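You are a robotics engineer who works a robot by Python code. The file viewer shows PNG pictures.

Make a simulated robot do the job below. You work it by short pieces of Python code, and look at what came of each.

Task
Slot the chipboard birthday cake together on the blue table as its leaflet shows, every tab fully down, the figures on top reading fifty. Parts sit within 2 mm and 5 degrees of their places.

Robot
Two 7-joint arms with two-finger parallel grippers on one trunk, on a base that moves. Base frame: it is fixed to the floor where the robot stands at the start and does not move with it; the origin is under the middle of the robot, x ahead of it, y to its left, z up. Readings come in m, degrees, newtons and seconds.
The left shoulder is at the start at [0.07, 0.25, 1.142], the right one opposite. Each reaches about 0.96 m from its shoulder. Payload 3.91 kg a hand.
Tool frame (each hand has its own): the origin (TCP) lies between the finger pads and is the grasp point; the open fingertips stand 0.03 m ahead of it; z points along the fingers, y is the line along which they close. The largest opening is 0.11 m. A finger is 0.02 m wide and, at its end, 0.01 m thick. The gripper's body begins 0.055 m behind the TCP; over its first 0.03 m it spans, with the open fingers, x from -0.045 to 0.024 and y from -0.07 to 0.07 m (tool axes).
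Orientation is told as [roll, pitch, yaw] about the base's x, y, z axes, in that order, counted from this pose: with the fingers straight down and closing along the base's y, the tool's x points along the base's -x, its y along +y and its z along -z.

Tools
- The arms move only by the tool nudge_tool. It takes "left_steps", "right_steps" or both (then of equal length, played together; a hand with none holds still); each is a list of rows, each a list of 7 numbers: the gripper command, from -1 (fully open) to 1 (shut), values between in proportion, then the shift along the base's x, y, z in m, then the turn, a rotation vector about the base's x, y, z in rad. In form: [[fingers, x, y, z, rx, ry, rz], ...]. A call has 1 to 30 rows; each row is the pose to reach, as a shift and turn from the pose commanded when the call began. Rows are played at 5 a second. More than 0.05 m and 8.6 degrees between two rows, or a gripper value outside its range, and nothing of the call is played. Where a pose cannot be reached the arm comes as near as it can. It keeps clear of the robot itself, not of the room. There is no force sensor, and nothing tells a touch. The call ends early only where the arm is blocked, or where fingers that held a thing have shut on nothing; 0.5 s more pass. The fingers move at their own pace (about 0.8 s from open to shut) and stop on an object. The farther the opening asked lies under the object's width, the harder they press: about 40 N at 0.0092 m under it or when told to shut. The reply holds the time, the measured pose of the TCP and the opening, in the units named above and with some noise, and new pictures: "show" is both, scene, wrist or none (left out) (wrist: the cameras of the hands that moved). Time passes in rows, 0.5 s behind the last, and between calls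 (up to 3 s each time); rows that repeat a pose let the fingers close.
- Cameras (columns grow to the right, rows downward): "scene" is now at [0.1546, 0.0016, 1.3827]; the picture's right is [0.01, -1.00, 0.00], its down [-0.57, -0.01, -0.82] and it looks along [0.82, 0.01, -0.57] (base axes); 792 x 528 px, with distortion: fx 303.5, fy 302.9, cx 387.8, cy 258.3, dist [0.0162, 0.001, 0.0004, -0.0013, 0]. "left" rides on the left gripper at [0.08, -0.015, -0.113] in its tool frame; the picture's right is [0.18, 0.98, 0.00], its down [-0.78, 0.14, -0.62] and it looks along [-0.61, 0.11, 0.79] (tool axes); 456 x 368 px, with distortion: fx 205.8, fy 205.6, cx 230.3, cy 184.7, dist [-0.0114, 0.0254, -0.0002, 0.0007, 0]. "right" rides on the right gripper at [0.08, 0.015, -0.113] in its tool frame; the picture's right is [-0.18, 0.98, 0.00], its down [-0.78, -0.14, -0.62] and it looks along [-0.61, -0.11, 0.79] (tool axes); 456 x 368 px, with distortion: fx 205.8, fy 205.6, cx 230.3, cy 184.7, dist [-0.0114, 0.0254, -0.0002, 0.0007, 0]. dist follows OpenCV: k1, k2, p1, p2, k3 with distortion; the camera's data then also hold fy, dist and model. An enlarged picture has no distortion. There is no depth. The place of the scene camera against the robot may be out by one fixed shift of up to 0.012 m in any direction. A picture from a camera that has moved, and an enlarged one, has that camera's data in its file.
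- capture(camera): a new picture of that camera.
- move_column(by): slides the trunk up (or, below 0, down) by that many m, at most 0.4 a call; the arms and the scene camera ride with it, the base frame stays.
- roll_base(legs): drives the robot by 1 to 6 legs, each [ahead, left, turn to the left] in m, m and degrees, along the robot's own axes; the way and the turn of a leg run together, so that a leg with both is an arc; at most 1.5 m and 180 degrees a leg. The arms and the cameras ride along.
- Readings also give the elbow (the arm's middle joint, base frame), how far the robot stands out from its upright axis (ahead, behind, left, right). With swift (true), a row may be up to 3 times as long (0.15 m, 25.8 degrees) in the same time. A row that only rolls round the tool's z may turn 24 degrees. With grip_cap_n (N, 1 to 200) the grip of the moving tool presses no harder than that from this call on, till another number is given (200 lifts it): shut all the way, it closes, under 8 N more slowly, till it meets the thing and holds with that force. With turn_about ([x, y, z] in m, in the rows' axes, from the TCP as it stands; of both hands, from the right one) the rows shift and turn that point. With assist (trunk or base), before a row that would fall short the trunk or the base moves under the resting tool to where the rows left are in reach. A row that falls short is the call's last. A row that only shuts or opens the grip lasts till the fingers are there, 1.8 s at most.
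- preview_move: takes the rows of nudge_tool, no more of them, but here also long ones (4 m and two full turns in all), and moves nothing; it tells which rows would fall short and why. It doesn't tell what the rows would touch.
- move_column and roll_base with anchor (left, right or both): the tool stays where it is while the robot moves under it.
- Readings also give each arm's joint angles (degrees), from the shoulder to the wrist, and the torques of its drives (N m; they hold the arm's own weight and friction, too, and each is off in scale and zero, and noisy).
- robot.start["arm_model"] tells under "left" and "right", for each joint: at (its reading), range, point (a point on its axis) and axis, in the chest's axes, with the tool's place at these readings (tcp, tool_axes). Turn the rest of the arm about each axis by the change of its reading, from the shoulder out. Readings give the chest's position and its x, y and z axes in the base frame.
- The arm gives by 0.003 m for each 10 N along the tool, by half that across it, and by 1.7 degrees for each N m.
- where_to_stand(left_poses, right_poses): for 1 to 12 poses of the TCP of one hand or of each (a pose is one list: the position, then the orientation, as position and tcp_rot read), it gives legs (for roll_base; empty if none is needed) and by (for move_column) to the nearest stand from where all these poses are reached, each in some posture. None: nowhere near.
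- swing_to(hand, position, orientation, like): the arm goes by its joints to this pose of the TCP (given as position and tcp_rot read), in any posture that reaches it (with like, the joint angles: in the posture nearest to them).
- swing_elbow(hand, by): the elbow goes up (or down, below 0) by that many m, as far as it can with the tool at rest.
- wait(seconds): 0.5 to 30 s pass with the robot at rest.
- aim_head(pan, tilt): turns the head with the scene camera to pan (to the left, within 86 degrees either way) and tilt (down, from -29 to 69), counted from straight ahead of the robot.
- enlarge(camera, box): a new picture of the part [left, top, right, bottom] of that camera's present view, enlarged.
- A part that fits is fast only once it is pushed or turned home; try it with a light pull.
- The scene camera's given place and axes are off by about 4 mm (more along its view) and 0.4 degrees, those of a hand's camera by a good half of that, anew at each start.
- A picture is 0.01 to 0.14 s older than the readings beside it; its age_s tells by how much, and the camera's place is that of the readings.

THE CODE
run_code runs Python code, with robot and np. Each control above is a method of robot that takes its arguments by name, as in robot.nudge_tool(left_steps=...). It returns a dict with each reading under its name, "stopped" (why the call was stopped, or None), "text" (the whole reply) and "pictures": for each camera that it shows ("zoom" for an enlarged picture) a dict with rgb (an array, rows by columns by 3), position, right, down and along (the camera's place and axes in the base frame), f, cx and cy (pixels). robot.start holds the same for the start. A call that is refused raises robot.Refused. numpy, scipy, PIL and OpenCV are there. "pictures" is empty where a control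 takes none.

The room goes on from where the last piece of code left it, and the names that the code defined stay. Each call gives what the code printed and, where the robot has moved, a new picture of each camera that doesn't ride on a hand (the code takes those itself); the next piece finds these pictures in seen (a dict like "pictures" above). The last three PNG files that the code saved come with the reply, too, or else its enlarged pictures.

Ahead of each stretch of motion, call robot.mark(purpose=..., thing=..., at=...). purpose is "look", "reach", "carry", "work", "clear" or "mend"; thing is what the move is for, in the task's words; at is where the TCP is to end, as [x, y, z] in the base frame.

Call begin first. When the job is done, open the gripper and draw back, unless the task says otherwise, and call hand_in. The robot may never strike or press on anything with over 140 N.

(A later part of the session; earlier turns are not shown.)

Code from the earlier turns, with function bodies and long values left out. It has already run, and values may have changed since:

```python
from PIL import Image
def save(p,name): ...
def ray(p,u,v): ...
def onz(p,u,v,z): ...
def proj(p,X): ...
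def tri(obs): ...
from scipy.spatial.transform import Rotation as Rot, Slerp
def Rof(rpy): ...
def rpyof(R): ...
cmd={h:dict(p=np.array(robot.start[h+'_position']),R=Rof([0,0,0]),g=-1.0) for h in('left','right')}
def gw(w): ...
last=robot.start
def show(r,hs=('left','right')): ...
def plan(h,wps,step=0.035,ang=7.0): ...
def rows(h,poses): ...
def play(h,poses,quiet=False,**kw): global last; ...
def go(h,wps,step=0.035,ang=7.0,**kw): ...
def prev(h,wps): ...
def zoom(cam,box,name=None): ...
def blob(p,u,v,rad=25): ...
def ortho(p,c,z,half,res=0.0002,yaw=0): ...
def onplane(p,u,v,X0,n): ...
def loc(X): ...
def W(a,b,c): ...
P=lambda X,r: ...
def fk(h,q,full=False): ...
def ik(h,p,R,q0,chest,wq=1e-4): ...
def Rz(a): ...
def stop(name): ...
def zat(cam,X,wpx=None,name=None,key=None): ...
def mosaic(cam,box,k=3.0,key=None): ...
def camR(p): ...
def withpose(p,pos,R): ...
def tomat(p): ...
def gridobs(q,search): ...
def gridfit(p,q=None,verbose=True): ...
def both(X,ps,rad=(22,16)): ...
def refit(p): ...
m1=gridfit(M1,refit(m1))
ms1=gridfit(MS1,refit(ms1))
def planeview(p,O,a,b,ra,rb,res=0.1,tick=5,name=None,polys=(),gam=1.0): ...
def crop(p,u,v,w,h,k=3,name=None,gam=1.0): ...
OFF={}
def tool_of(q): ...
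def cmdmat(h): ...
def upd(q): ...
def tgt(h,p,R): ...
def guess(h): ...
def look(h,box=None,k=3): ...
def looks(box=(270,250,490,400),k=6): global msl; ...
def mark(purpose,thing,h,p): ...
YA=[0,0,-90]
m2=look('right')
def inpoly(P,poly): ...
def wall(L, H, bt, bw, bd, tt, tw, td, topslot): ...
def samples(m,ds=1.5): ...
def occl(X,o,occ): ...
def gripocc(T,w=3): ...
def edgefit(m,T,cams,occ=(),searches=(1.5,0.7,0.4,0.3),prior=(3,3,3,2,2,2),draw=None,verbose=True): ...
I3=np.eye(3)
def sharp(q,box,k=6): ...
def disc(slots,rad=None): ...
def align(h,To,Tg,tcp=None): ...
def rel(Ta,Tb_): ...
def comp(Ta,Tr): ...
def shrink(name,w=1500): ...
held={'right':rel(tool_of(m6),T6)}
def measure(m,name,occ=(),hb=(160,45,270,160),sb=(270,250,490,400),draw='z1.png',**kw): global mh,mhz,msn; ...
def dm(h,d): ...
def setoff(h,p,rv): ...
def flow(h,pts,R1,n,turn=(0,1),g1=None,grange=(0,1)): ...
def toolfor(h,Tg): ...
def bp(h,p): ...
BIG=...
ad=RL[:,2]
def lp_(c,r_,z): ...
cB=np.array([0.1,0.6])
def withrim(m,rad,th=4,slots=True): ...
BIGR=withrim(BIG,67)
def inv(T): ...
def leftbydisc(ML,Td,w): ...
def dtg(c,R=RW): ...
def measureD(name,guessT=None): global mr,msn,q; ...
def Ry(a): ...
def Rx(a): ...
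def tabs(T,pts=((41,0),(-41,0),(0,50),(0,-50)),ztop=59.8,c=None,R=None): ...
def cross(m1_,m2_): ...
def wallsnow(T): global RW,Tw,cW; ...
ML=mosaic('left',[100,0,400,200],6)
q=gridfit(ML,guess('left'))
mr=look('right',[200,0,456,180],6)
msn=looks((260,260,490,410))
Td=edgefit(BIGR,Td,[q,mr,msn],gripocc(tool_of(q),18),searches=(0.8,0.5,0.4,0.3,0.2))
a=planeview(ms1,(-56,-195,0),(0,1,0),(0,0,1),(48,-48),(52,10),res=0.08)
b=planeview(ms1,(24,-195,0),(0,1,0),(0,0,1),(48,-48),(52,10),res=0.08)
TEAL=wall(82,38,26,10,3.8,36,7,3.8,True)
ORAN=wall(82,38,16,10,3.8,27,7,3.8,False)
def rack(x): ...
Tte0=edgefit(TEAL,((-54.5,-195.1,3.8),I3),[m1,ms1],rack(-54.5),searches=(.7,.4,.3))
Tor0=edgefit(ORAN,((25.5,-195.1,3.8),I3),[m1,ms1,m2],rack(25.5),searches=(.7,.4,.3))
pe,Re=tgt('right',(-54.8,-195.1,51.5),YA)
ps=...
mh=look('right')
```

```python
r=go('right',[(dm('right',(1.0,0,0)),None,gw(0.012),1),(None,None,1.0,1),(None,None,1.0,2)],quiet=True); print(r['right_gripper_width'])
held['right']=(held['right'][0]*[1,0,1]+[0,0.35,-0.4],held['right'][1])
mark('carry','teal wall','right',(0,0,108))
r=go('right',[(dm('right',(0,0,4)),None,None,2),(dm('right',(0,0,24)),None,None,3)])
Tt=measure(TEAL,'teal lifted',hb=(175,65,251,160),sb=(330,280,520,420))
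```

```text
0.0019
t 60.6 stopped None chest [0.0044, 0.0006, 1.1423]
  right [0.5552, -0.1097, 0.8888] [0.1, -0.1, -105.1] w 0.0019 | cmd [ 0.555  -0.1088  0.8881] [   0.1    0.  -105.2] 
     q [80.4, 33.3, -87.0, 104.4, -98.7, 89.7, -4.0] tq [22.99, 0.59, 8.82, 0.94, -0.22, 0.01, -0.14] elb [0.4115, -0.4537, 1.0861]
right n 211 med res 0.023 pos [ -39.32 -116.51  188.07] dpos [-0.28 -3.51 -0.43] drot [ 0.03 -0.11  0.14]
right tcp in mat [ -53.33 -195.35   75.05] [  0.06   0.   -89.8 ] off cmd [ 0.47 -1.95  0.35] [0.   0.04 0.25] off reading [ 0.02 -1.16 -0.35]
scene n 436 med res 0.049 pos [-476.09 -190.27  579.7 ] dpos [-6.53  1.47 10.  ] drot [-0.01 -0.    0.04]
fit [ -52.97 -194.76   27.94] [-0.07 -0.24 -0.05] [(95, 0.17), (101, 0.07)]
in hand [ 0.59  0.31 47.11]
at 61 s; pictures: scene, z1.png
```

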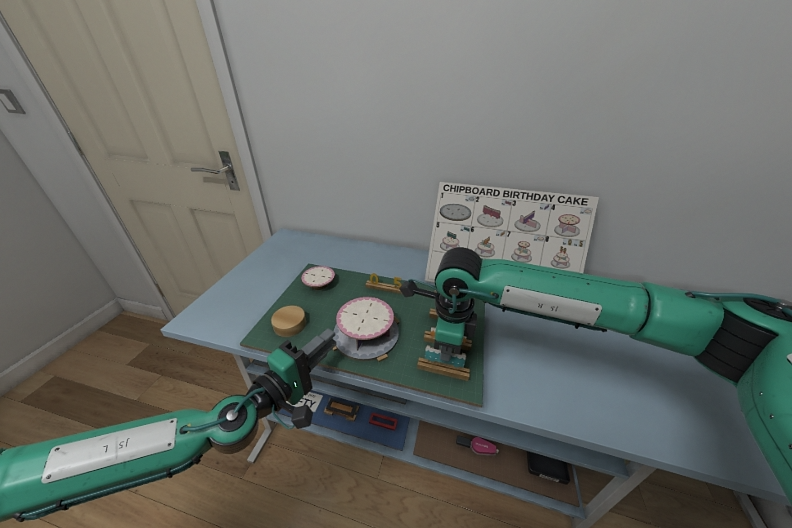

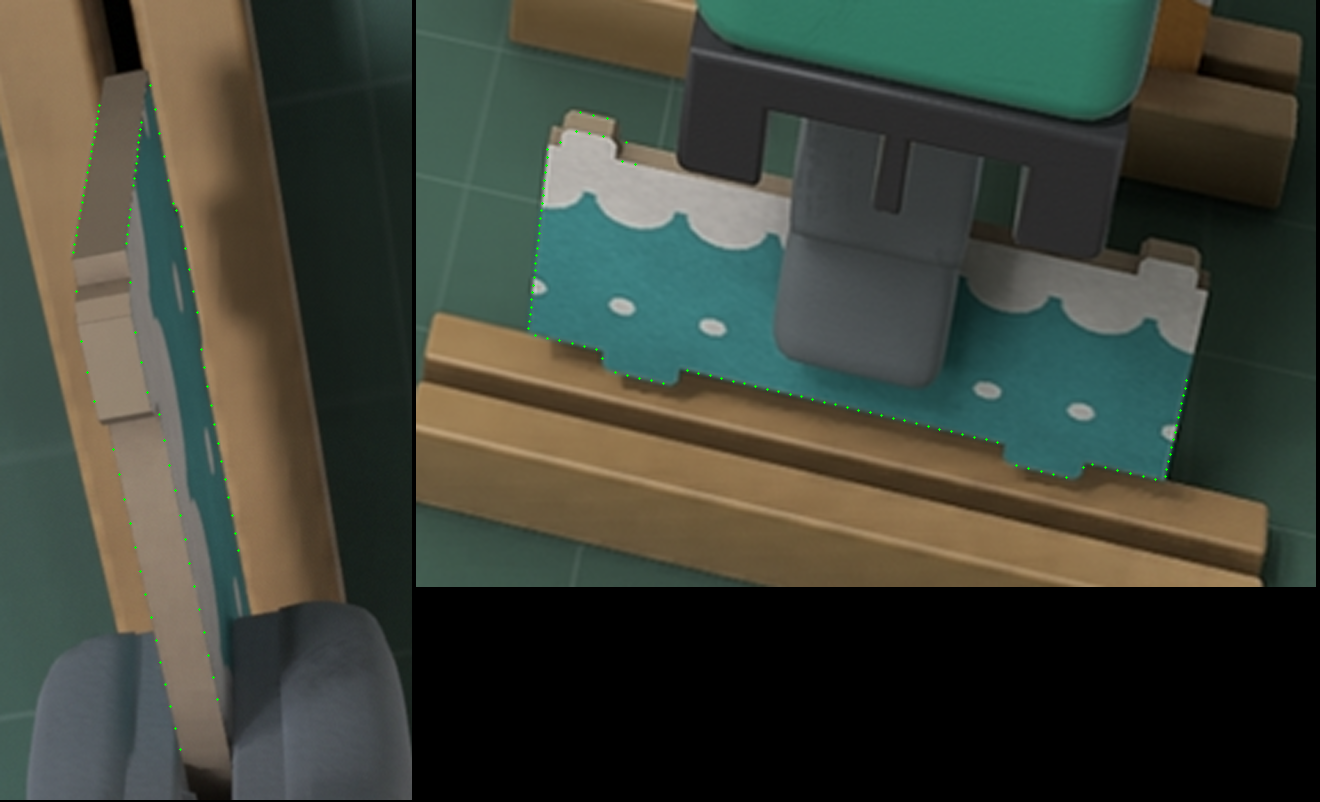

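```python
setoff('right',(-0.2,-2.0,1.0),(-0.2,0.1,0.2))
pe,Re=tgt('right',*toolfor('right',(Td[0]+[0,0,7.2],Td[1])))
ps=flow('right',[bp('right',(-48,-182,112)),bp('right',(-30,-120,136)),bp('right',(-2,-10,132)),pe],Re,11)
r=play('right',ps)
def measure3(m,name,occ=(),hb=(150,45,280,165),useleft=True,**kw):
    global mh,mhz,msn,q,Td
    stop(name); mh=look('right'); mhz=sharp(mh,list(hb)); msn=looks((280,260,490,400)); cams=[mhz,msn]
    go_=gripocc(tool_of(mh),max(3,last['right_gripper_width']*1000))
    if useleft:
        q=gridfit(mosaic('left',[150,0,400,170],6),q,verbose=False); cams.append(q); go_+=gripocc(tool_of(q),18)
    T=comp(tool_of(mh),held['right'])
    T=edgefit(m,T,cams,go_+list(occ)+[('disc',Td,67)],draw='z1.png',searches=(.8,.5,.3,.3)); shrink('z1.png')
    Td=edgefit(BIG,Td,[mhz,msn],go_+list(occ)+[('wall',T,m)],searches=(.8,.5,.3,.3),prior=(3,3,.3,.1,.1,1))
    held['right']=rel(tool_of(mh),T); rr=rel(Td,T); print('in hand',held['right'][0].round(2),' on disc',rr[0].round(2),Rot.from_matrix(rr[1]).as_euler('xyz',degrees=True).round(2))
    return T
Tt=measure3(TEAL,'teal hover')
```

```text
t 63.3 stopped None chest [0.0037, 0.0017, 1.1412]
  right [0.6581, 0.0639, 0.9259] [-0.1, 0.2, -105.1] w 0.0019 | cmd [0.6581 0.065  0.9267] [  -0.1    0.3 -105.3] 
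     q [85.1, 4.2, -85.6, 67.6, -96.0, 91.5, -11.7] tq [28.08, -1.12, 8.63, 0.73, -0.42, 0.03, 0.0] elb [0.468, -0.2571, 1.1102]
right n 300 med res 0.066 pos [ 15.9   78.64 226.04] dpos [ 1.03 -1.24 -1.26] drot [-0.11 -0.1   0.09]
right tcp in mat [  1.07   0.13 112.9 ] [ -0.35   0.17 -89.81] off cmd [ 0.9  -1.28 -0.41] [-0.09  0.29  0.33] off reading [ 0.64 -0.18  0.4 ]
scene n 757 med res 0.062 pos [-475.82 -188.38  579.51] dpos [-6.6   2.33  9.91] drot [-0.04 -0.01  0.  ]
fit [ 1.04  0.8  65.75] [ 0.14  0.08 -0.15] [(101, 0.24), (106, 0.16), (119, 0.42)]
fit [ 0.13 -0.   59.97] [-0.02  0.01 -0.16] [(96, 0.24), (139, 0.07)]
in hand [ 0.53  0.25 47.15]  on disc [0.9  0.8  5.78] [0.16 0.08 0.01]
at 63 s; pictures: scene, z1.png
```

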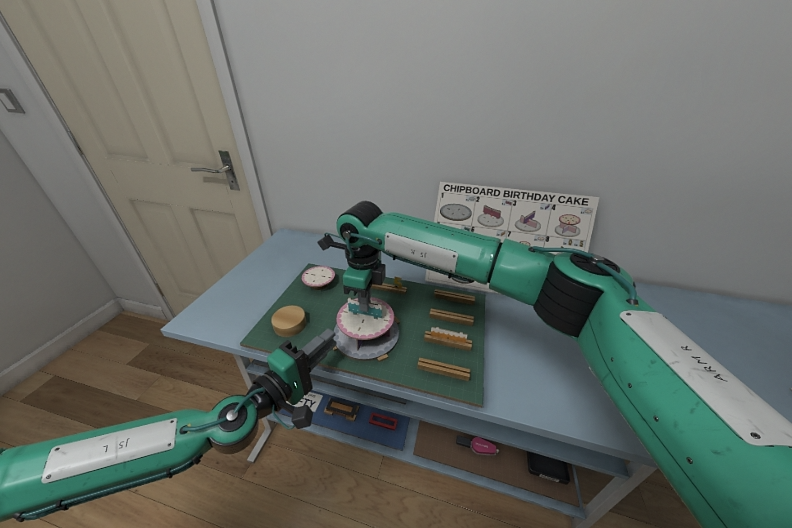

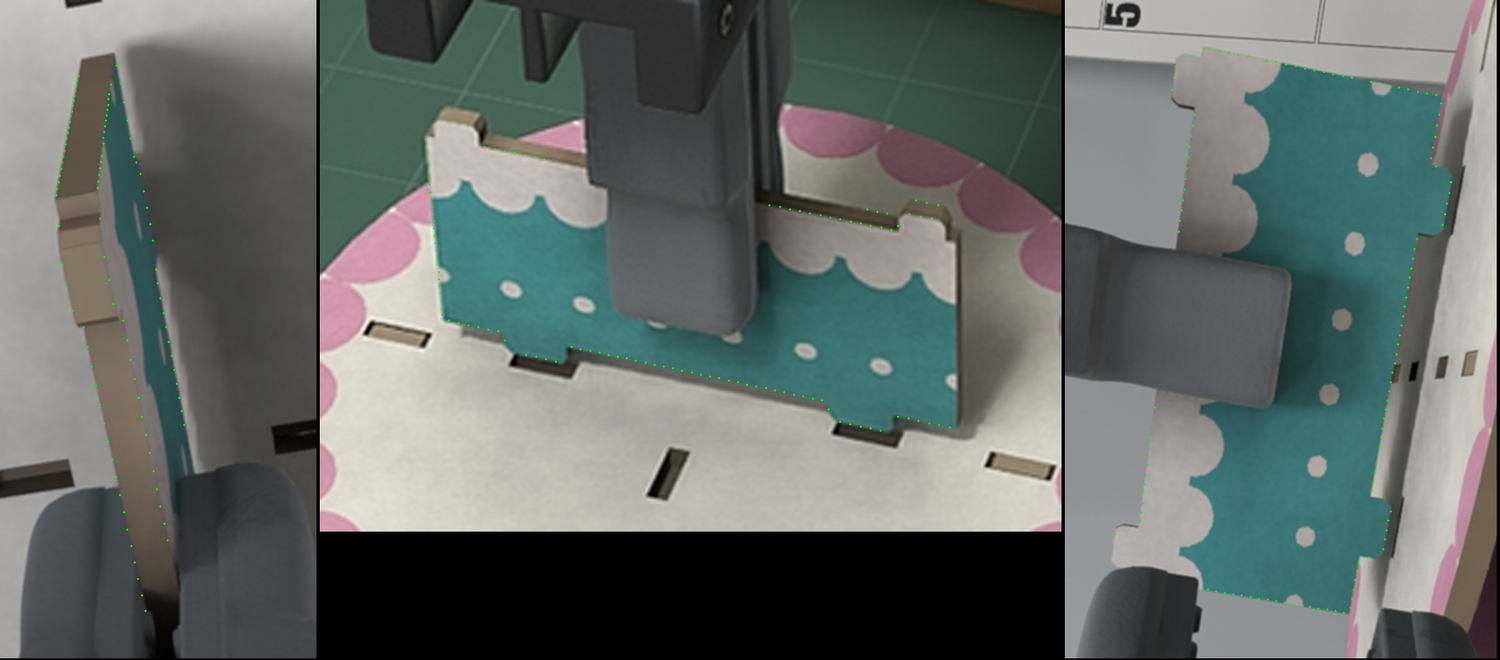

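```python
mark('work','teal wall','right',(0,-0.5,107))
r=go('right',[(dm('right',(-0.1,-0.8,-2.9)),None,None,2),(dm('right',(-1.8,-0.8,-4.0)),None,None,3)])
Tt=measure3(TEAL,'teal slide')
```

```text
t 64.4 stopped None chest [0.0037, 0.0019, 1.1412]
  right [0.6558, 0.0633, 0.925] [-0.1, 0.2, -105.1] w 0.0019 | cmd [0.6562 0.0647 0.9227] [  -0.1    0.3 -105.3] 
     q [84.9, 4.3, -85.7, 68.1, -96.2, 91.4, -11.3] tq [28.5, -0.79, 8.53, 0.59, -0.12, 0.0, -0.04] elb [0.466, -0.2617, 1.1058]
right n 292 med res 0.068 pos [ 13.93  78.05 223.66] dpos [-0.65 -2.89 -0.74] drot [-0.1   0.09  0.06]
right tcp in mat [ -0.84  -0.42 110.47] [ -0.31   0.19 -89.83] off cmd [ 0.78 -1.03  1.16] [-0.07  0.26  0.32] off reading [ 0.79  0.45 -1.13]
scene n 754 med res 0.060 pos [-476.07 -188.46  579.59] dpos [-6.71  2.09  9.99] drot [-0.03 -0.02 -0.  ]
fit [-0.78  0.38 63.35] [ 0.22  0.02 -0.12] [(95, 0.17), (48, 0.18), (99, 0.33)]
fit [-0.18 -0.04 59.97] [-0.04  0.04 -0.13] [(104, 0.38), (111, 0.07)]
in hand [ 0.64  0.32 47.13]  on disc [-0.6   0.41  3.37] [ 0.26 -0.02  0.  ]
at 64 s; pictures: scene, z1.png
```

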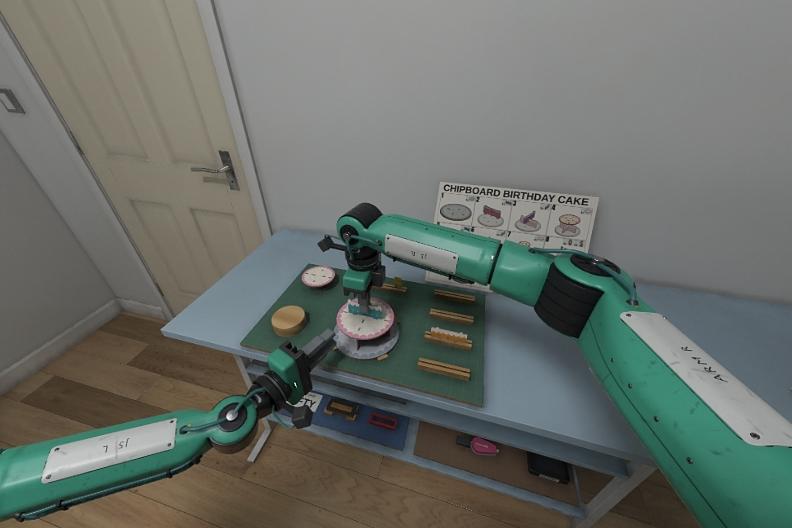

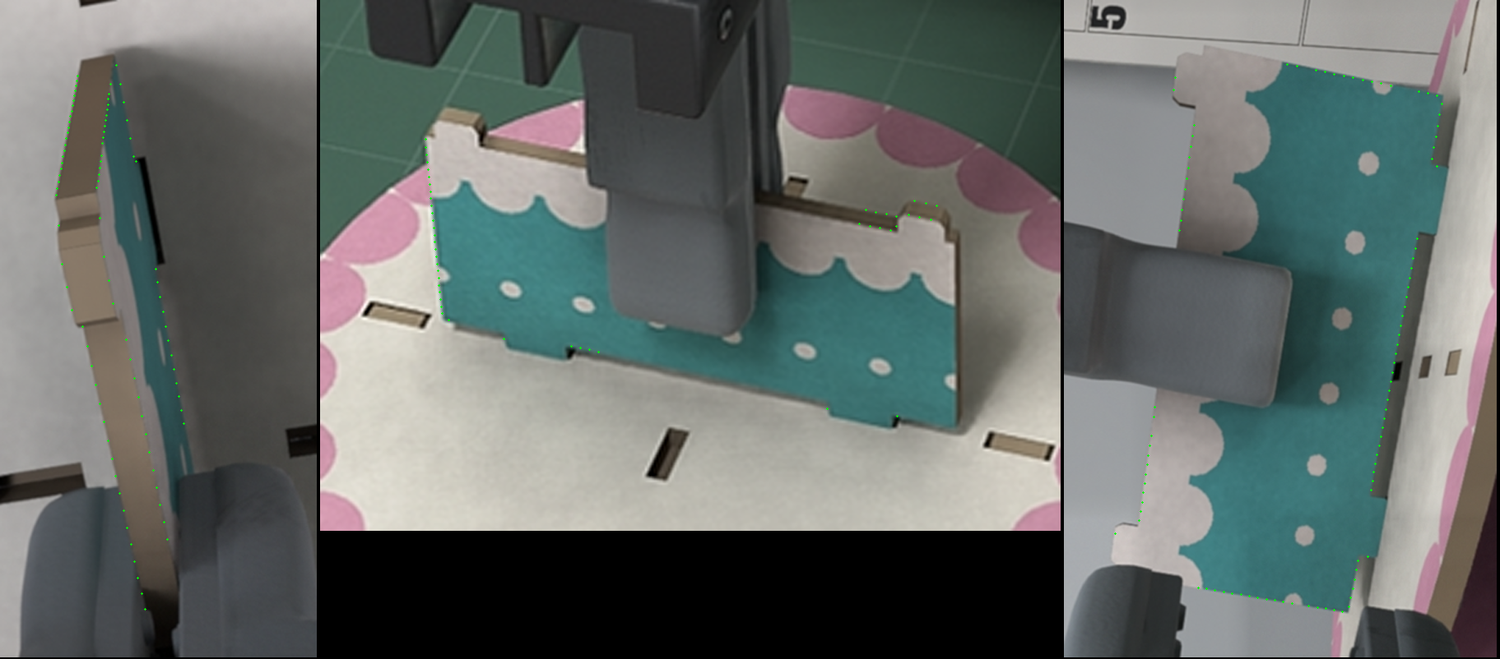

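```python
r=go('right',[(dm('right',(0.6,-0.3,-1.5)),None,None,1),(dm('right',(0.8,-0.3,-6.3)),None,None,3)])
Tt=measure3(TEAL,'teal press')
```

```text
t 65.4 stopped None chest [0.004, 0.001, 1.1409]
  right [0.656, 0.0634, 0.9207] [0.1, 0.0, -105.1] w 0.0019 | cmd [0.6569 0.0642 0.9164] [  -0.1    0.3 -105.3] 
     q [84.7, 4.1, -85.9, 67.8, -96.4, 91.2, -11.5] tq [22.16, -1.92, 5.88, 1.51, 0.04, -0.43, -0.09] elb [0.469, -0.259, 1.1044]
right n 285 med res 0.069 pos [ 13.41  77.92 220.32] dpos [ 1.49 -2.92 -0.38] drot [-0.13 -0.08  0.02]
right tcp in mat [ -1.03  -0.81 107.28] [ -0.15   0.06 -89.82] off cmd [-0.21 -1.13  4.27] [-0.2   0.09  0.32] off reading [ 0.43 -0.09 -0.02]
scene n 750 med res 0.060 pos [-476.8  -188.7   579.85] dpos [-6.64  2.37  9.95] drot [-0.05 -0.01  0.  ]
fit [-0.87 -0.24 60.17] [ 0.02 -0.15 -0.15] [(90, 0.23), (78, 0.16), (106, 0.3)]
fit [-0.55 -0.25 59.94] [0.   0.03 0.02] [(103, 0.16), (119, 0.08)]
in hand [ 0.53  0.29 47.1 ]  on disc [-0.32  0.01  0.24] [ 0.02 -0.19 -0.17]
at 65 s; pictures: scene, z1.png
```

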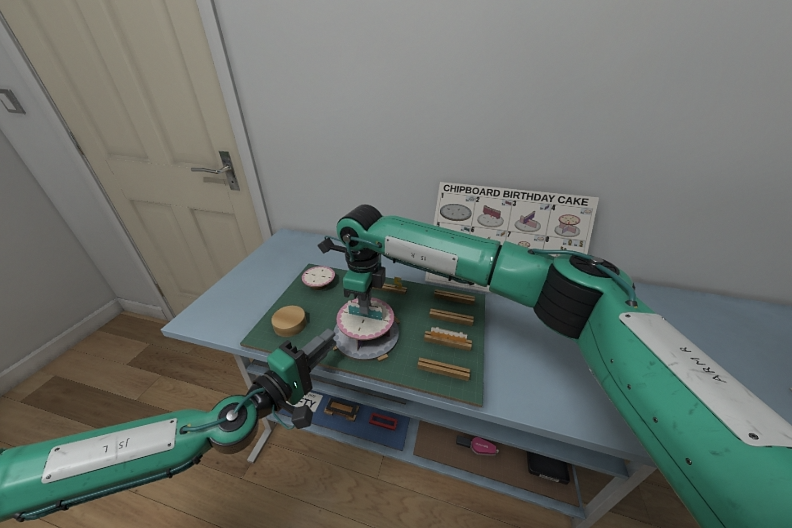

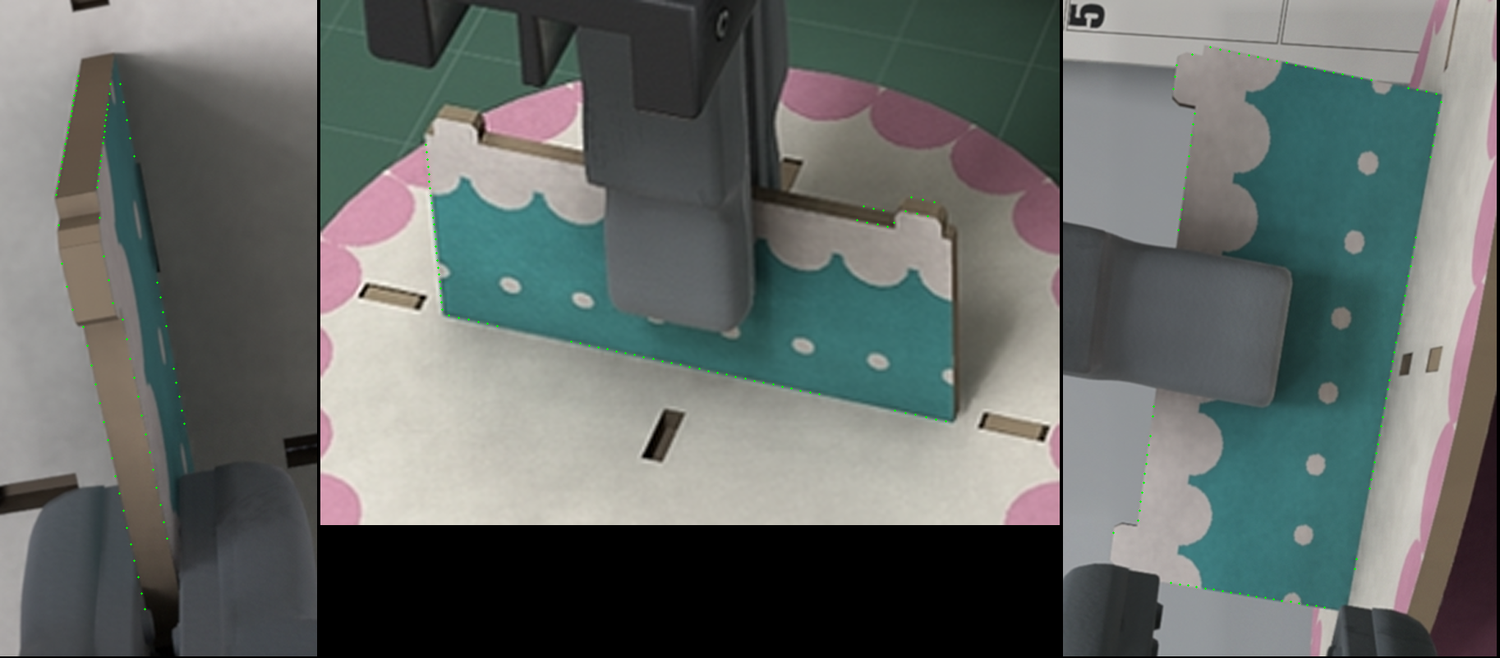

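```python
r=go('right',[(dm('right',(0.6,0.2,4.3)),None,None,2)],quiet=True)
mark('clear','teal wall','right',(0,0,155))
r=go('right',[(None,None,gw(0.02),1),(dm('right',(0,0,14)),None,None,1),(dm('right',(0,0,42)),None,None,1)],quiet=True)
setoff('right',(0,-1.8,0.4),(0,0.15,0.15))
mark('reach','orange wall','right',(25.3,-210.5,51.5))
pe,Re=tgt('right',(25.3,-210.5,51.5),YA)
ps=flow('right',[bp('right',(8,-90,150)),bp('right',(23,-195,118)),bp('right',(25.3,-210.5,88)),pe],Re,13,turn=(0,0.68),g1=gw(0.016),grange=(0.7,0.95))
r=play('right',ps)
stop('at orange'); mh=look('right'); save(mh,'z2.png'); held['right']=rel(tool_of(mh),Tor0); print(held['right'][0])
msn=looks((280,260,490,400)); q=gridfit(mosaic('left',[150,0,400,170],6),q,verbose=False)
Tte=edgefit(TEAL,Tt,[msn,q],gripocc(tool_of(q),18)+[('disc',Td,67)],draw='z1.png'); shrink('z1.png')
Td=edgefit(BIGR,Td,[q,msn],gripocc(tool_of(q),18)+[('wall',Tte,TEAL)],searches=(.8,.5,.3,.3))
```

```text
t 70.7 stopped None chest [0.0034, 0.0009, 1.1419]
  right [0.626, -0.1459, 0.865] [0.1, -0.1, -105.3] w 0.0171 | cmd [ 0.6273 -0.1443  0.8645] [   0.1    0.  -105.3] 
     q [79.7, 32.9, -87.7, 91.4, -99.0, 86.7, -16.1] tq [24.56, 0.56, 9.81, 1.22, -0.35, 0.18, 0.02] elb [0.4131, -0.4484, 1.0792]
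right n 251 med res 0.031 pos [  38.04 -132.87  163.93] dpos [ 0.51 -3.88 -0.07] drot [ 0.02 -0.13 -0.02]
right tcp in mat [  23.69 -211.55   50.84] [  0.     0.06 -89.97] off cmd [-1.61 -2.85 -0.26] [0.06 0.15 0.18] off reading [-0.77 -0.98 -0.76]
[16.3791  1.8888 46.999 ]
scene n 756 med res 0.064 pos [-476.   -189.81  579.39] dpos [-6.59  2.09 10.29] drot [-0.03  0.    0.  ]
fit [-0.9  -0.1  60.28] [-0.04  0.05 -0.08] [(167, 0.07), (129, 0.13)]
fit [-0.6  -0.14 60.19] [-0.   -0.04  0.04] [(164, 0.23), (321, 0.11)]
at 71 s; pictures: scene, z2.png, z1.png
```

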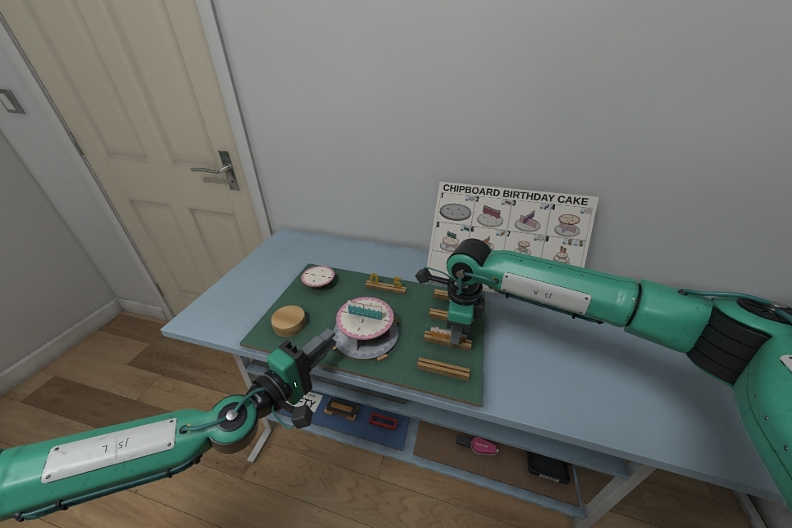

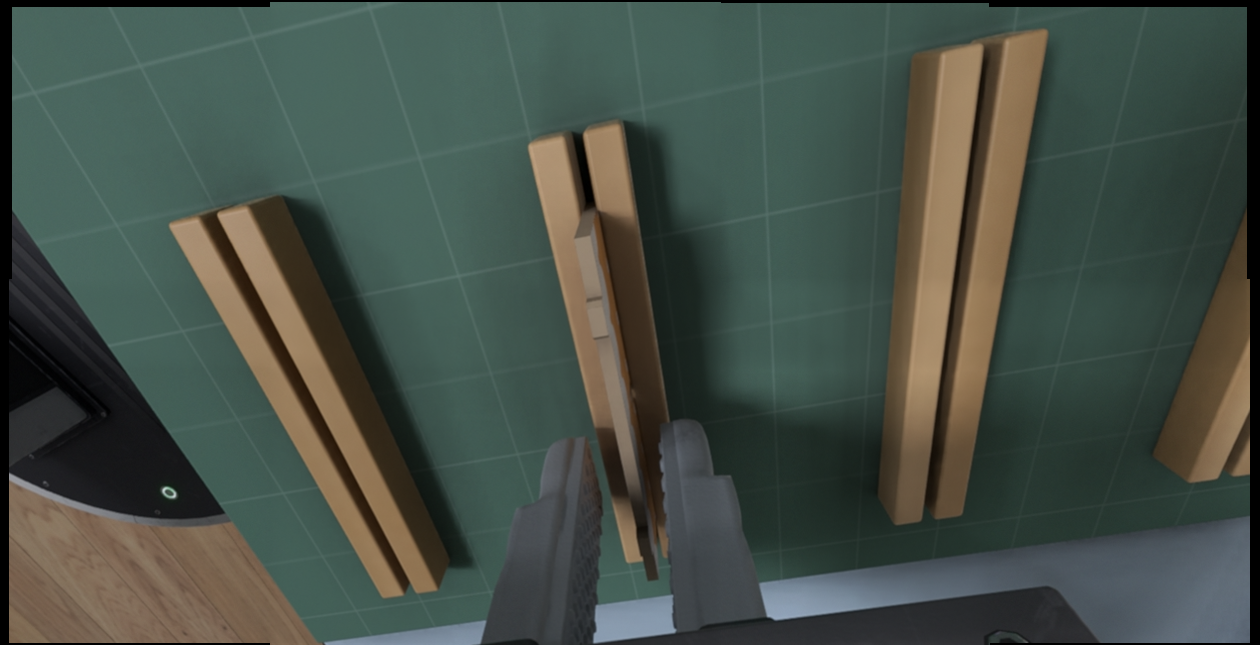

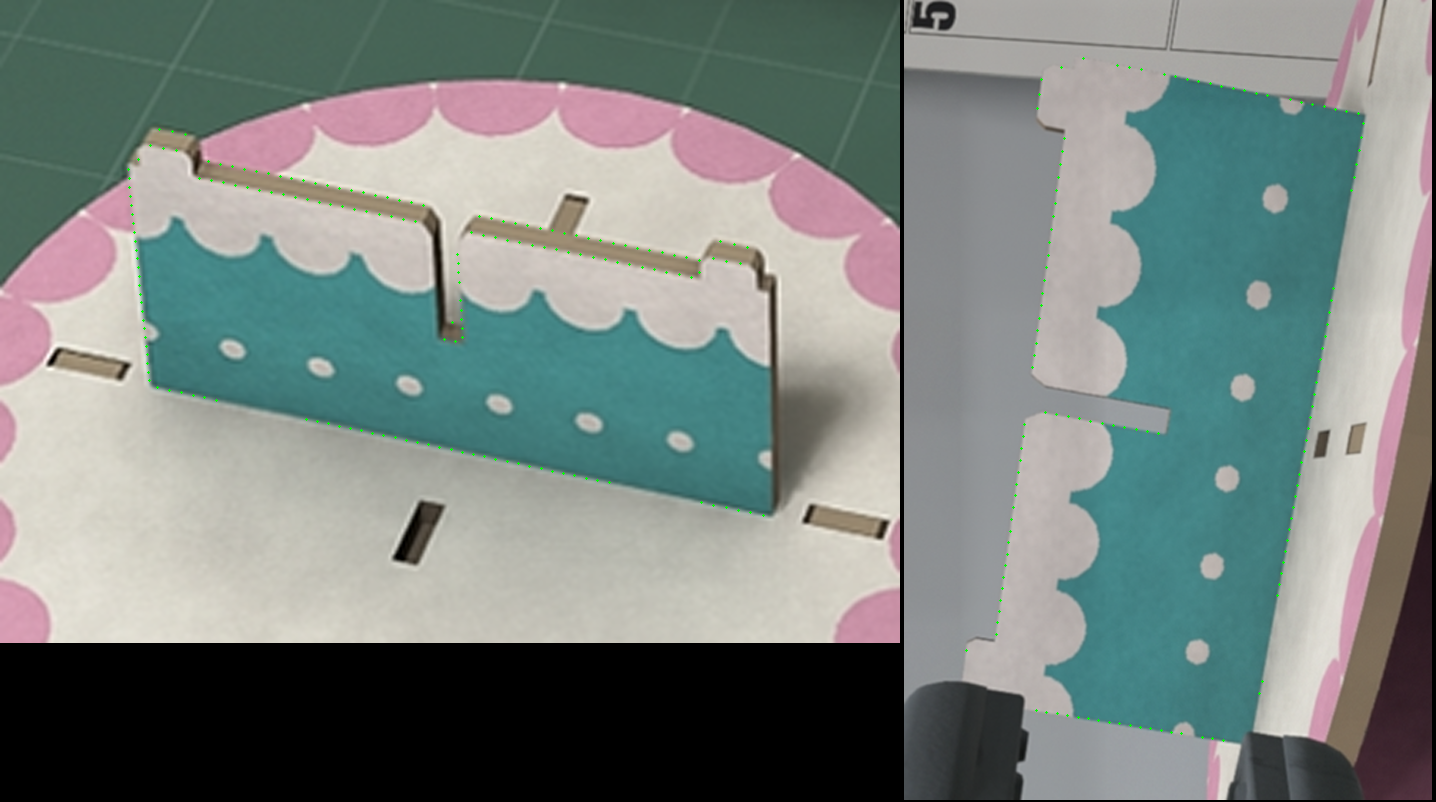

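```python
r=go('right',[(dm('right',(1.1,0.3,0)),None,gw(0.012),1),(None,None,1.0,1),(None,None,1.0,2)],quiet=True); print(r['right_gripper_width'])
held['right']=(held['right'][0]*[1,0,1]+[-0.4,0.3,-0.4],held['right'][1])
mark('carry','orange wall','right',(15.5,0,107))
r=go('right',[(dm('right',(0,0,4)),None,None,2),(dm('right',(0,0,24)),None,None,3)])
To=measure(ORAN,'orange lifted',hb=(165,50,241,160),sb=(330,280,520,420))
```

```text
0.0021
t 73.1 stopped None chest [0.0035, 0.0009, 1.1419]
  right [0.626, -0.1448, 0.8895] [0.1, -0.1, -105.3] w 0.0021 | cmd [ 0.6284 -0.1443  0.8885] [   0.1    0.  -105.3] 
     q [81.5, 32.8, -86.7, 91.5, -97.4, 88.8, -16.1] tq [25.53, -0.26, 9.19, 0.86, -0.33, 0.2, 0.02] elb [0.4141, -0.4503, 1.0931]
right n 283 med res 0.031 pos [  40.35 -131.73  187.48] dpos [-0.15 -4.8  -1.22] drot [ 0.04 -0.02  0.07]
right tcp in mat [  25.91 -210.52   74.48] [ -0.03   0.01 -89.98] off cmd [-0.49 -2.12 -0.62] [0.01 0.18 0.17] off reading [ 1.74 -1.02 -1.62]
scene n 521 med res 0.046 pos [-475.74 -190.36  579.11] dpos [-6.43  1.52 10.01] drot [-0.01 -0.    0.03]
fit [  26.66 -194.81   26.63] [-0.32  0.91  0.02] [(71, 0.49), (144, 0.29)]
in hand [15.71  0.78 47.85]
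at 73 s; pictures: scene, z1.png
```

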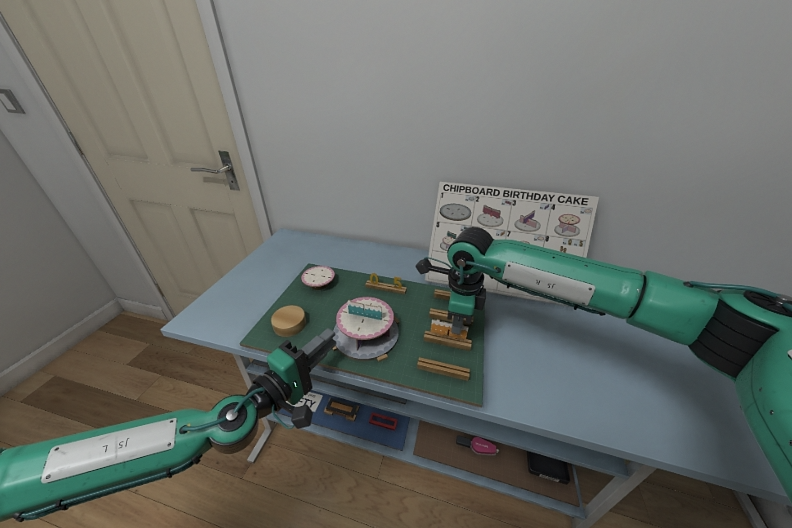

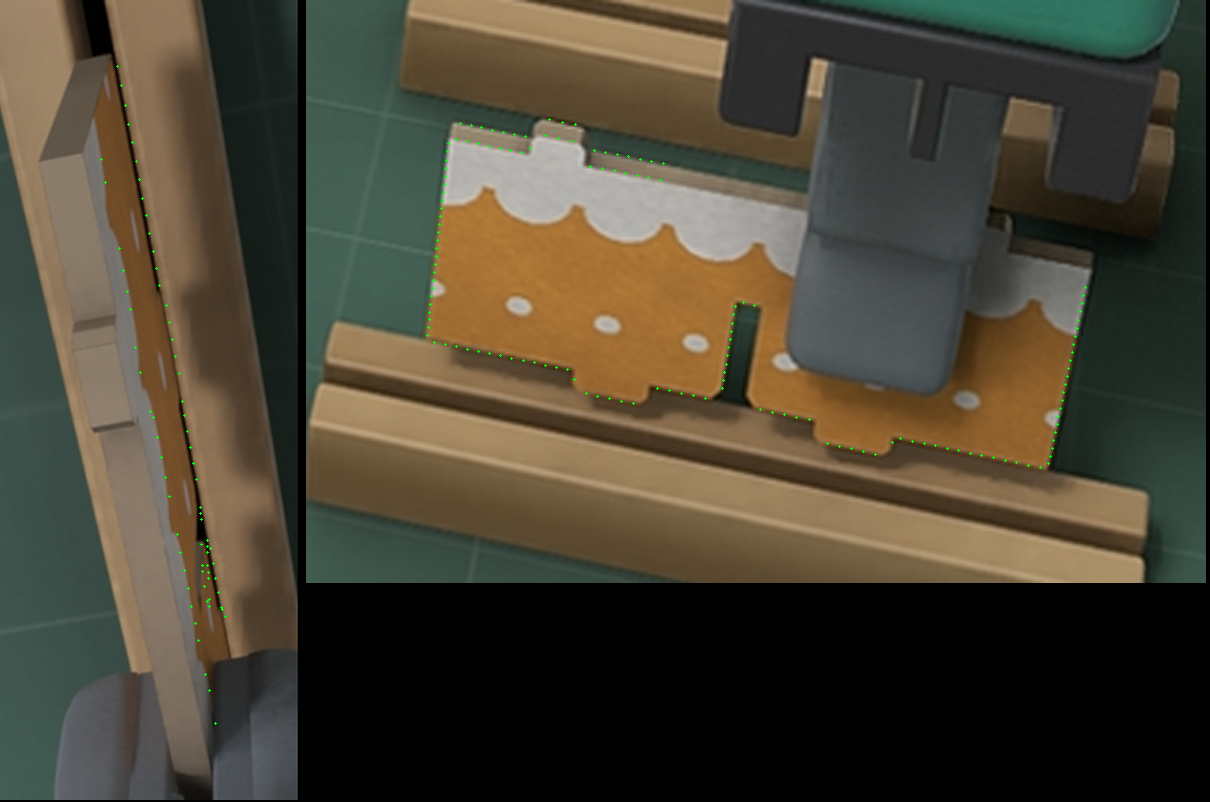

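```python
Rh=np.array([[0,1,0],[1,0,0],[0,0,-1.]])
To=edgefit(ORAN,comp(tool_of(mh),(np.array([15.7,0.28,47.3]),Rh@Ry(-0.2))),[mhz,msn],gripocc(tool_of(mh)),searches=(.5,.4,.3,.3))
held['right']=rel(tool_of(mh),To); print(held['right'])
setoff('right',(0,-1.6,0.5),(-0.1,0.25,0.12))
pe,Re=tgt('right',*toolfor('right',((-0.75,-0.1,103),Rz(90))))
ps=flow('right',[bp('right',(25,-195,130)),bp('right',(20,-115,168)),bp('right',(15.5,-10,168)),pe],Re,15,turn=(0.08,0.85))
r=play('right',ps)
def measure4(name):
    global Tte
    T=measure3(ORAN,name,occ=[('wall',Tte,TEAL)],hb=(130,25,300,165))
    Tte=edgefit(TEAL,Tte,[mhz,msn,q],gripocc(tool_of(q),18)+gripocc(tool_of(mh))+[('disc',Td,67),('wall',T,ORAN)],searches=(1,.7,.4,.3))
    return T
To=measure4('orange hover')
```

```text
fit [  26.58 -194.61   27.16] [ 0.26 -0.76 -0.18] [(111, 0.5), (144, 0.23)]
(array([15.9037,  0.7085, 47.3208]), array([[-0.0035,  1.    , -0.0044],
       [ 0.9999,  0.0034, -0.0138],
       [-0.0138, -0.0044, -0.9999]]))
t 76.5 stopped None chest [0.0055, 0.0012, 1.1395]
  right [0.6707, 0.063, 0.9629] [-0.8, -0.6, -15.0] w 0.0021 | cmd [0.6724 0.0612 0.9633] [ -0.7  -0.5 -15.1] 
     q [89.2, 3.0, -86.2, 64.4, -93.2, 93.5, -103.7] tq [28.06, -0.08, 8.72, 0.23, -0.37, 0.04, 0.04] elb [0.4699, -0.252, 1.1379]
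right n 628 med res 0.049 pos [-65.1   16.13 261.84] dpos [ 2.17 -1.85  0.84] drot [0.07 0.06 0.21]
right tcp in mat [ 14.58   0.37 149.64] [-0.91 -0.4   0.31] off cmd [-0.37 -1.14 -0.25] [-0.22  0.1   0.23] off reading [ 1.75 -2.38  0.14]
scene n 816 med res 0.060 pos [-475.78 -188.43  579.11] dpos [-6.59  1.96 10.01] drot [-0.03 -0.01  0.01]
fit [ -0.82  -0.11 102.26] [-0.52  0.77 90.09] [(113, 0.28), (154, 0.12), (86, 0.37)]
fit [-0.35 -0.09 59.99] [-0.01 -0.01  0.05] [(120, 0.2), (121, 0.09)]
in hand [15.74  0.36 47.28]  on disc [-0.46 -0.02 42.27] [-0.5   0.77 90.05]
fit [-0.59 -0.09 60.23] [ 0.01  0.11 -0.  ] [(181, 0.13), (143, 0.43), (122, 0.23)]
at 77 s; pictures: scene, z1.png
```

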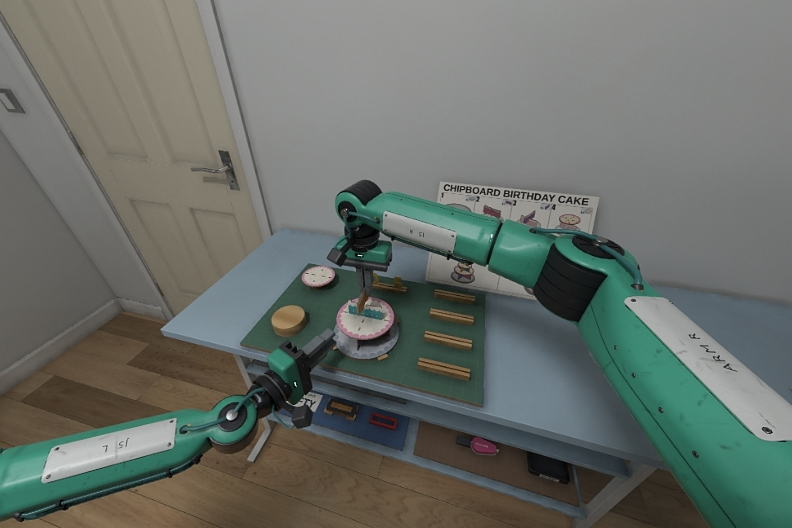

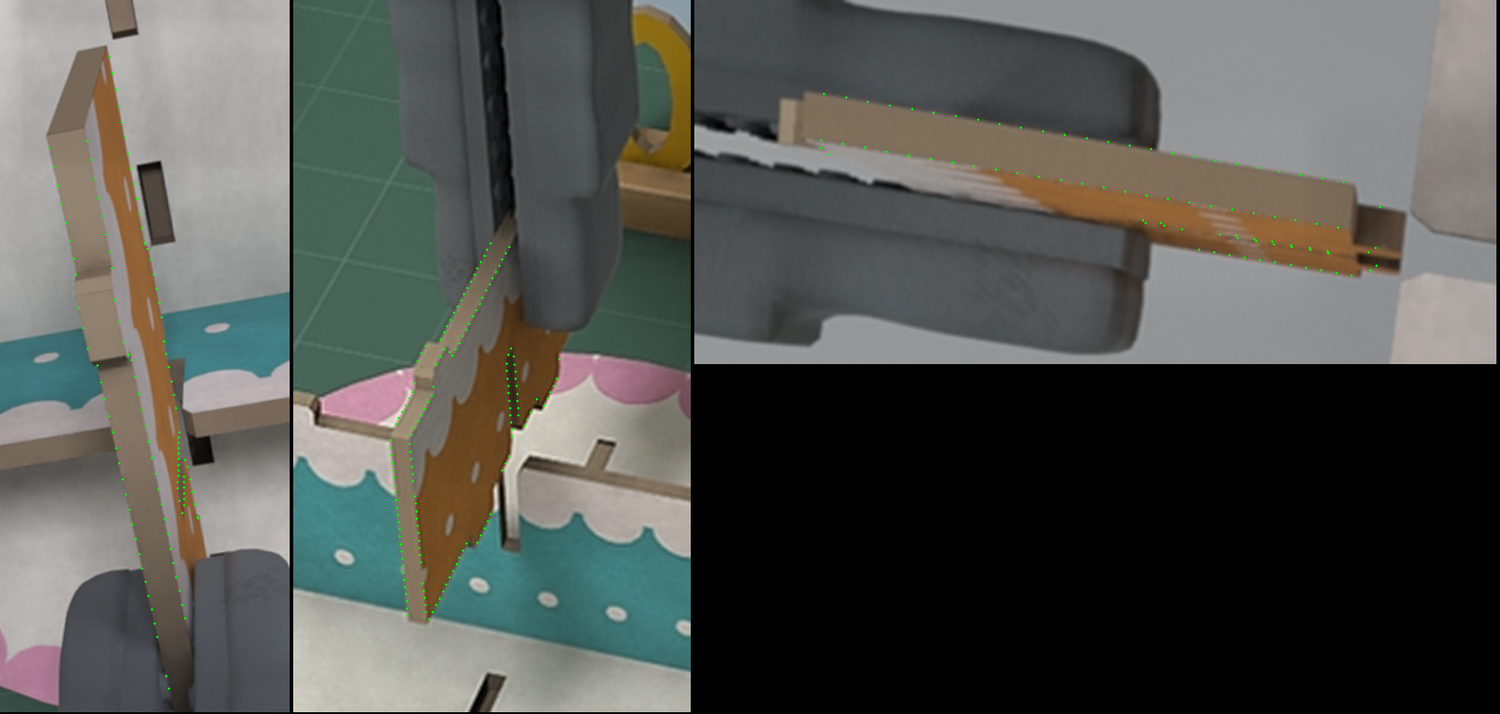

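```python
mark('work','orange wall','right',(15.3,0,107))
a=align('right',To,((-0.5,-0.1,99),Rz(90))); b=align('right',To,((-0.5,-0.1,81.5),Rz(90)))
r=go('right',[(*a,None,1),(*b,None,4)])
To=measure4('orange 81')
```

```text
t 77.9 stopped None chest [0.0054, 0.0012, 1.1395]
  right [0.6715, 0.0615, 0.9424] [0.0, 0.2, -15.1] w 0.0021 | cmd [0.673  0.0604 0.9424] [  0.1   0.  -15.2] 
     q [87.5, 3.3, -86.6, 64.3, -93.6, 91.8, -104.2] tq [27.11, -0.57, 7.39, 0.8, -0.32, -0.01, -0.07] elb [0.4691, -0.2554, 1.1239]
right n 574 med res 0.049 pos [-62.82  14.43 243.27] dpos [ 2.16 -1.58 -0.13] drot [0.17 0.17 0.1 ]
right tcp in mat [ 15.33   0.19 129.79] [-0.11  0.37  0.28] off cmd [-0.37 -0.65  0.79] [-0.19  0.35  0.3 ] off reading [ 1.34 -1.31  0.79]
scene n 799 med res 0.055 pos [-476.   -188.49  579.1 ] dpos [-6.64  2.05 10.  ] drot [-0.03 -0.02  0.01]
fit [-0.61  0.37 82.57] [ 0.17 -0.01 90.09] [(103, 0.27), (129, 0.13), (68, 0.27)]
fit [-0.14 -0.08 59.96] [-0.02  0.    0.04] [(89, 0.16), (121, 0.12)]
in hand [15.63  0.34 47.33]  on disc [-0.47  0.45 22.61] [ 0.17 -0.02 90.05]
fit [-0.38  0.17 60.24] [-0.02  0.15  0.04] [(186, 0.1), (145, 0.49), (124, 0.27)]
at 78 s; pictures: scene, z1.png
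```

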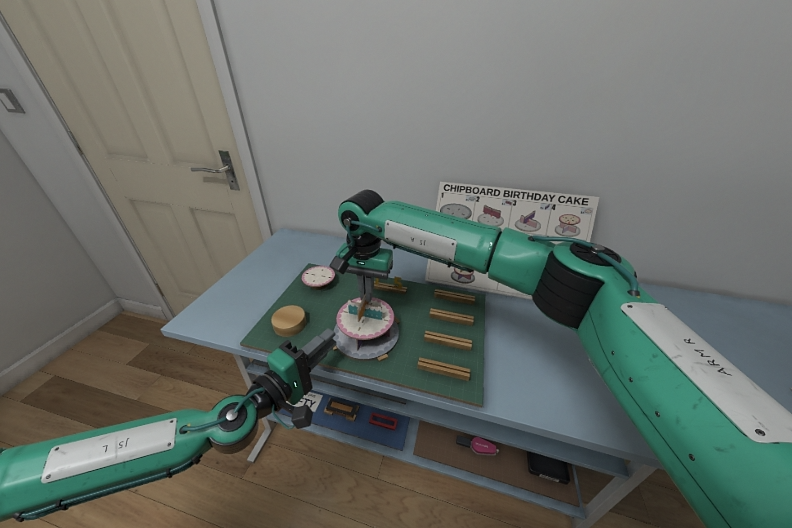

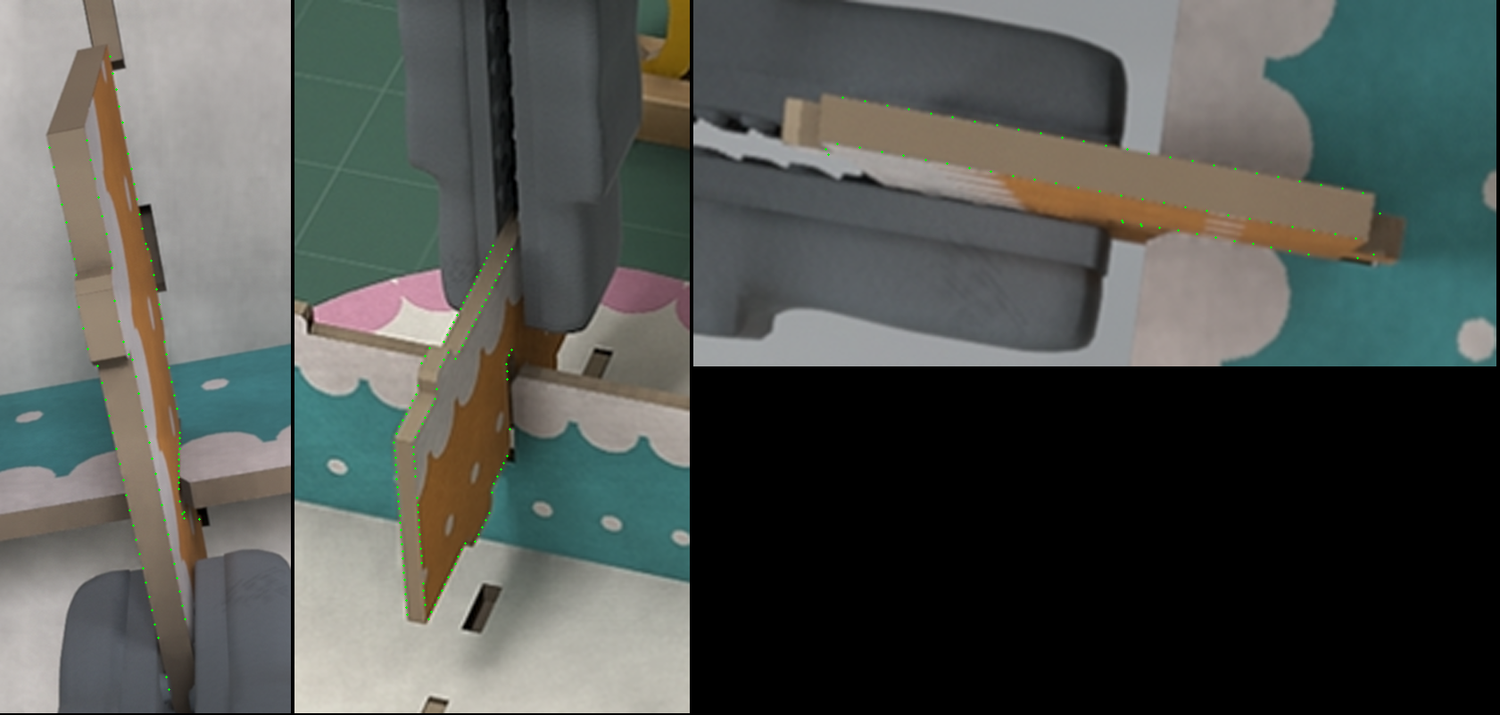

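```python
a=align('right',To,((-0.35,0.05,76),Rz(90))); b=align('right',To,((-0.25,-0.05,61.8),Rz(90)))
r=go('right',[(*a,None,2)],quiet=True); lag=(r['right_position'][2]-cmd['right']['p'][2])*1000; print(lag,r['right_joint torques'])
if lag<2.2 and r['right_joint torques'][0]>25: r=go('right',[(*b,None,4)])
To=measure4('orange 62')
```

```text
0.5173775671352132 [28.07, -0.43, 8.01, 0.17, -0.37, 0.0, -0.02]
t 79.9 stopped None chest [0.0053, 0.0012, 1.1395]
  right [0.6722, 0.0597, 0.9223] [0.1, -0.2, -15.1] w 0.0021 | cmd [0.6731 0.0599 0.9217] [  0.1  -0.2 -15.3] 
     q [86.1, 3.6, -87.5, 64.6, -94.8, 90.0, -104.1] tq [28.71, 0.43, 8.22, 0.84, -0.32, 0.27, 0.03] elb [0.4724, -0.258, 1.1152]
right n 481 med res 0.050 pos [-63.25  13.19 222.23] dpos [ 2.74 -0.47 -0.27] drot [0.12 0.09 0.26]
right tcp in mat [ 15.72  -0.82 109.31] [ 0.01 -0.05  0.27] off cmd [-0.19 -1.22  1.02] [-0.07  0.1   0.39] off reading [ 0.58 -0.77  0.41]
scene n 774 med res 0.056 pos [-476.06 -188.5   579.05] dpos [-6.7   2.04  9.95] drot [-0.03 -0.02  0.01]
fit [ 0.09 -0.57 61.86] [-0.14 -0.12 90.02] [(80, 0.29), (122, 0.1), (65, 0.29)]
fit [ 0.01 -0.39 59.96] [-0.01 -0.01  0.13] [(80, 0.08), (91, 0.14)]
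in hand [15.68  0.32 47.43]  on disc [ 0.07 -0.18  1.9 ] [-0.13 -0.13 89.89]
fit [-0.05 -0.54 60.23] [0.   0.12 0.05] [(188, 0.11), (152, 0.53), (120, 0.26)]
at 80 s; pictures: scene, z1.png
```

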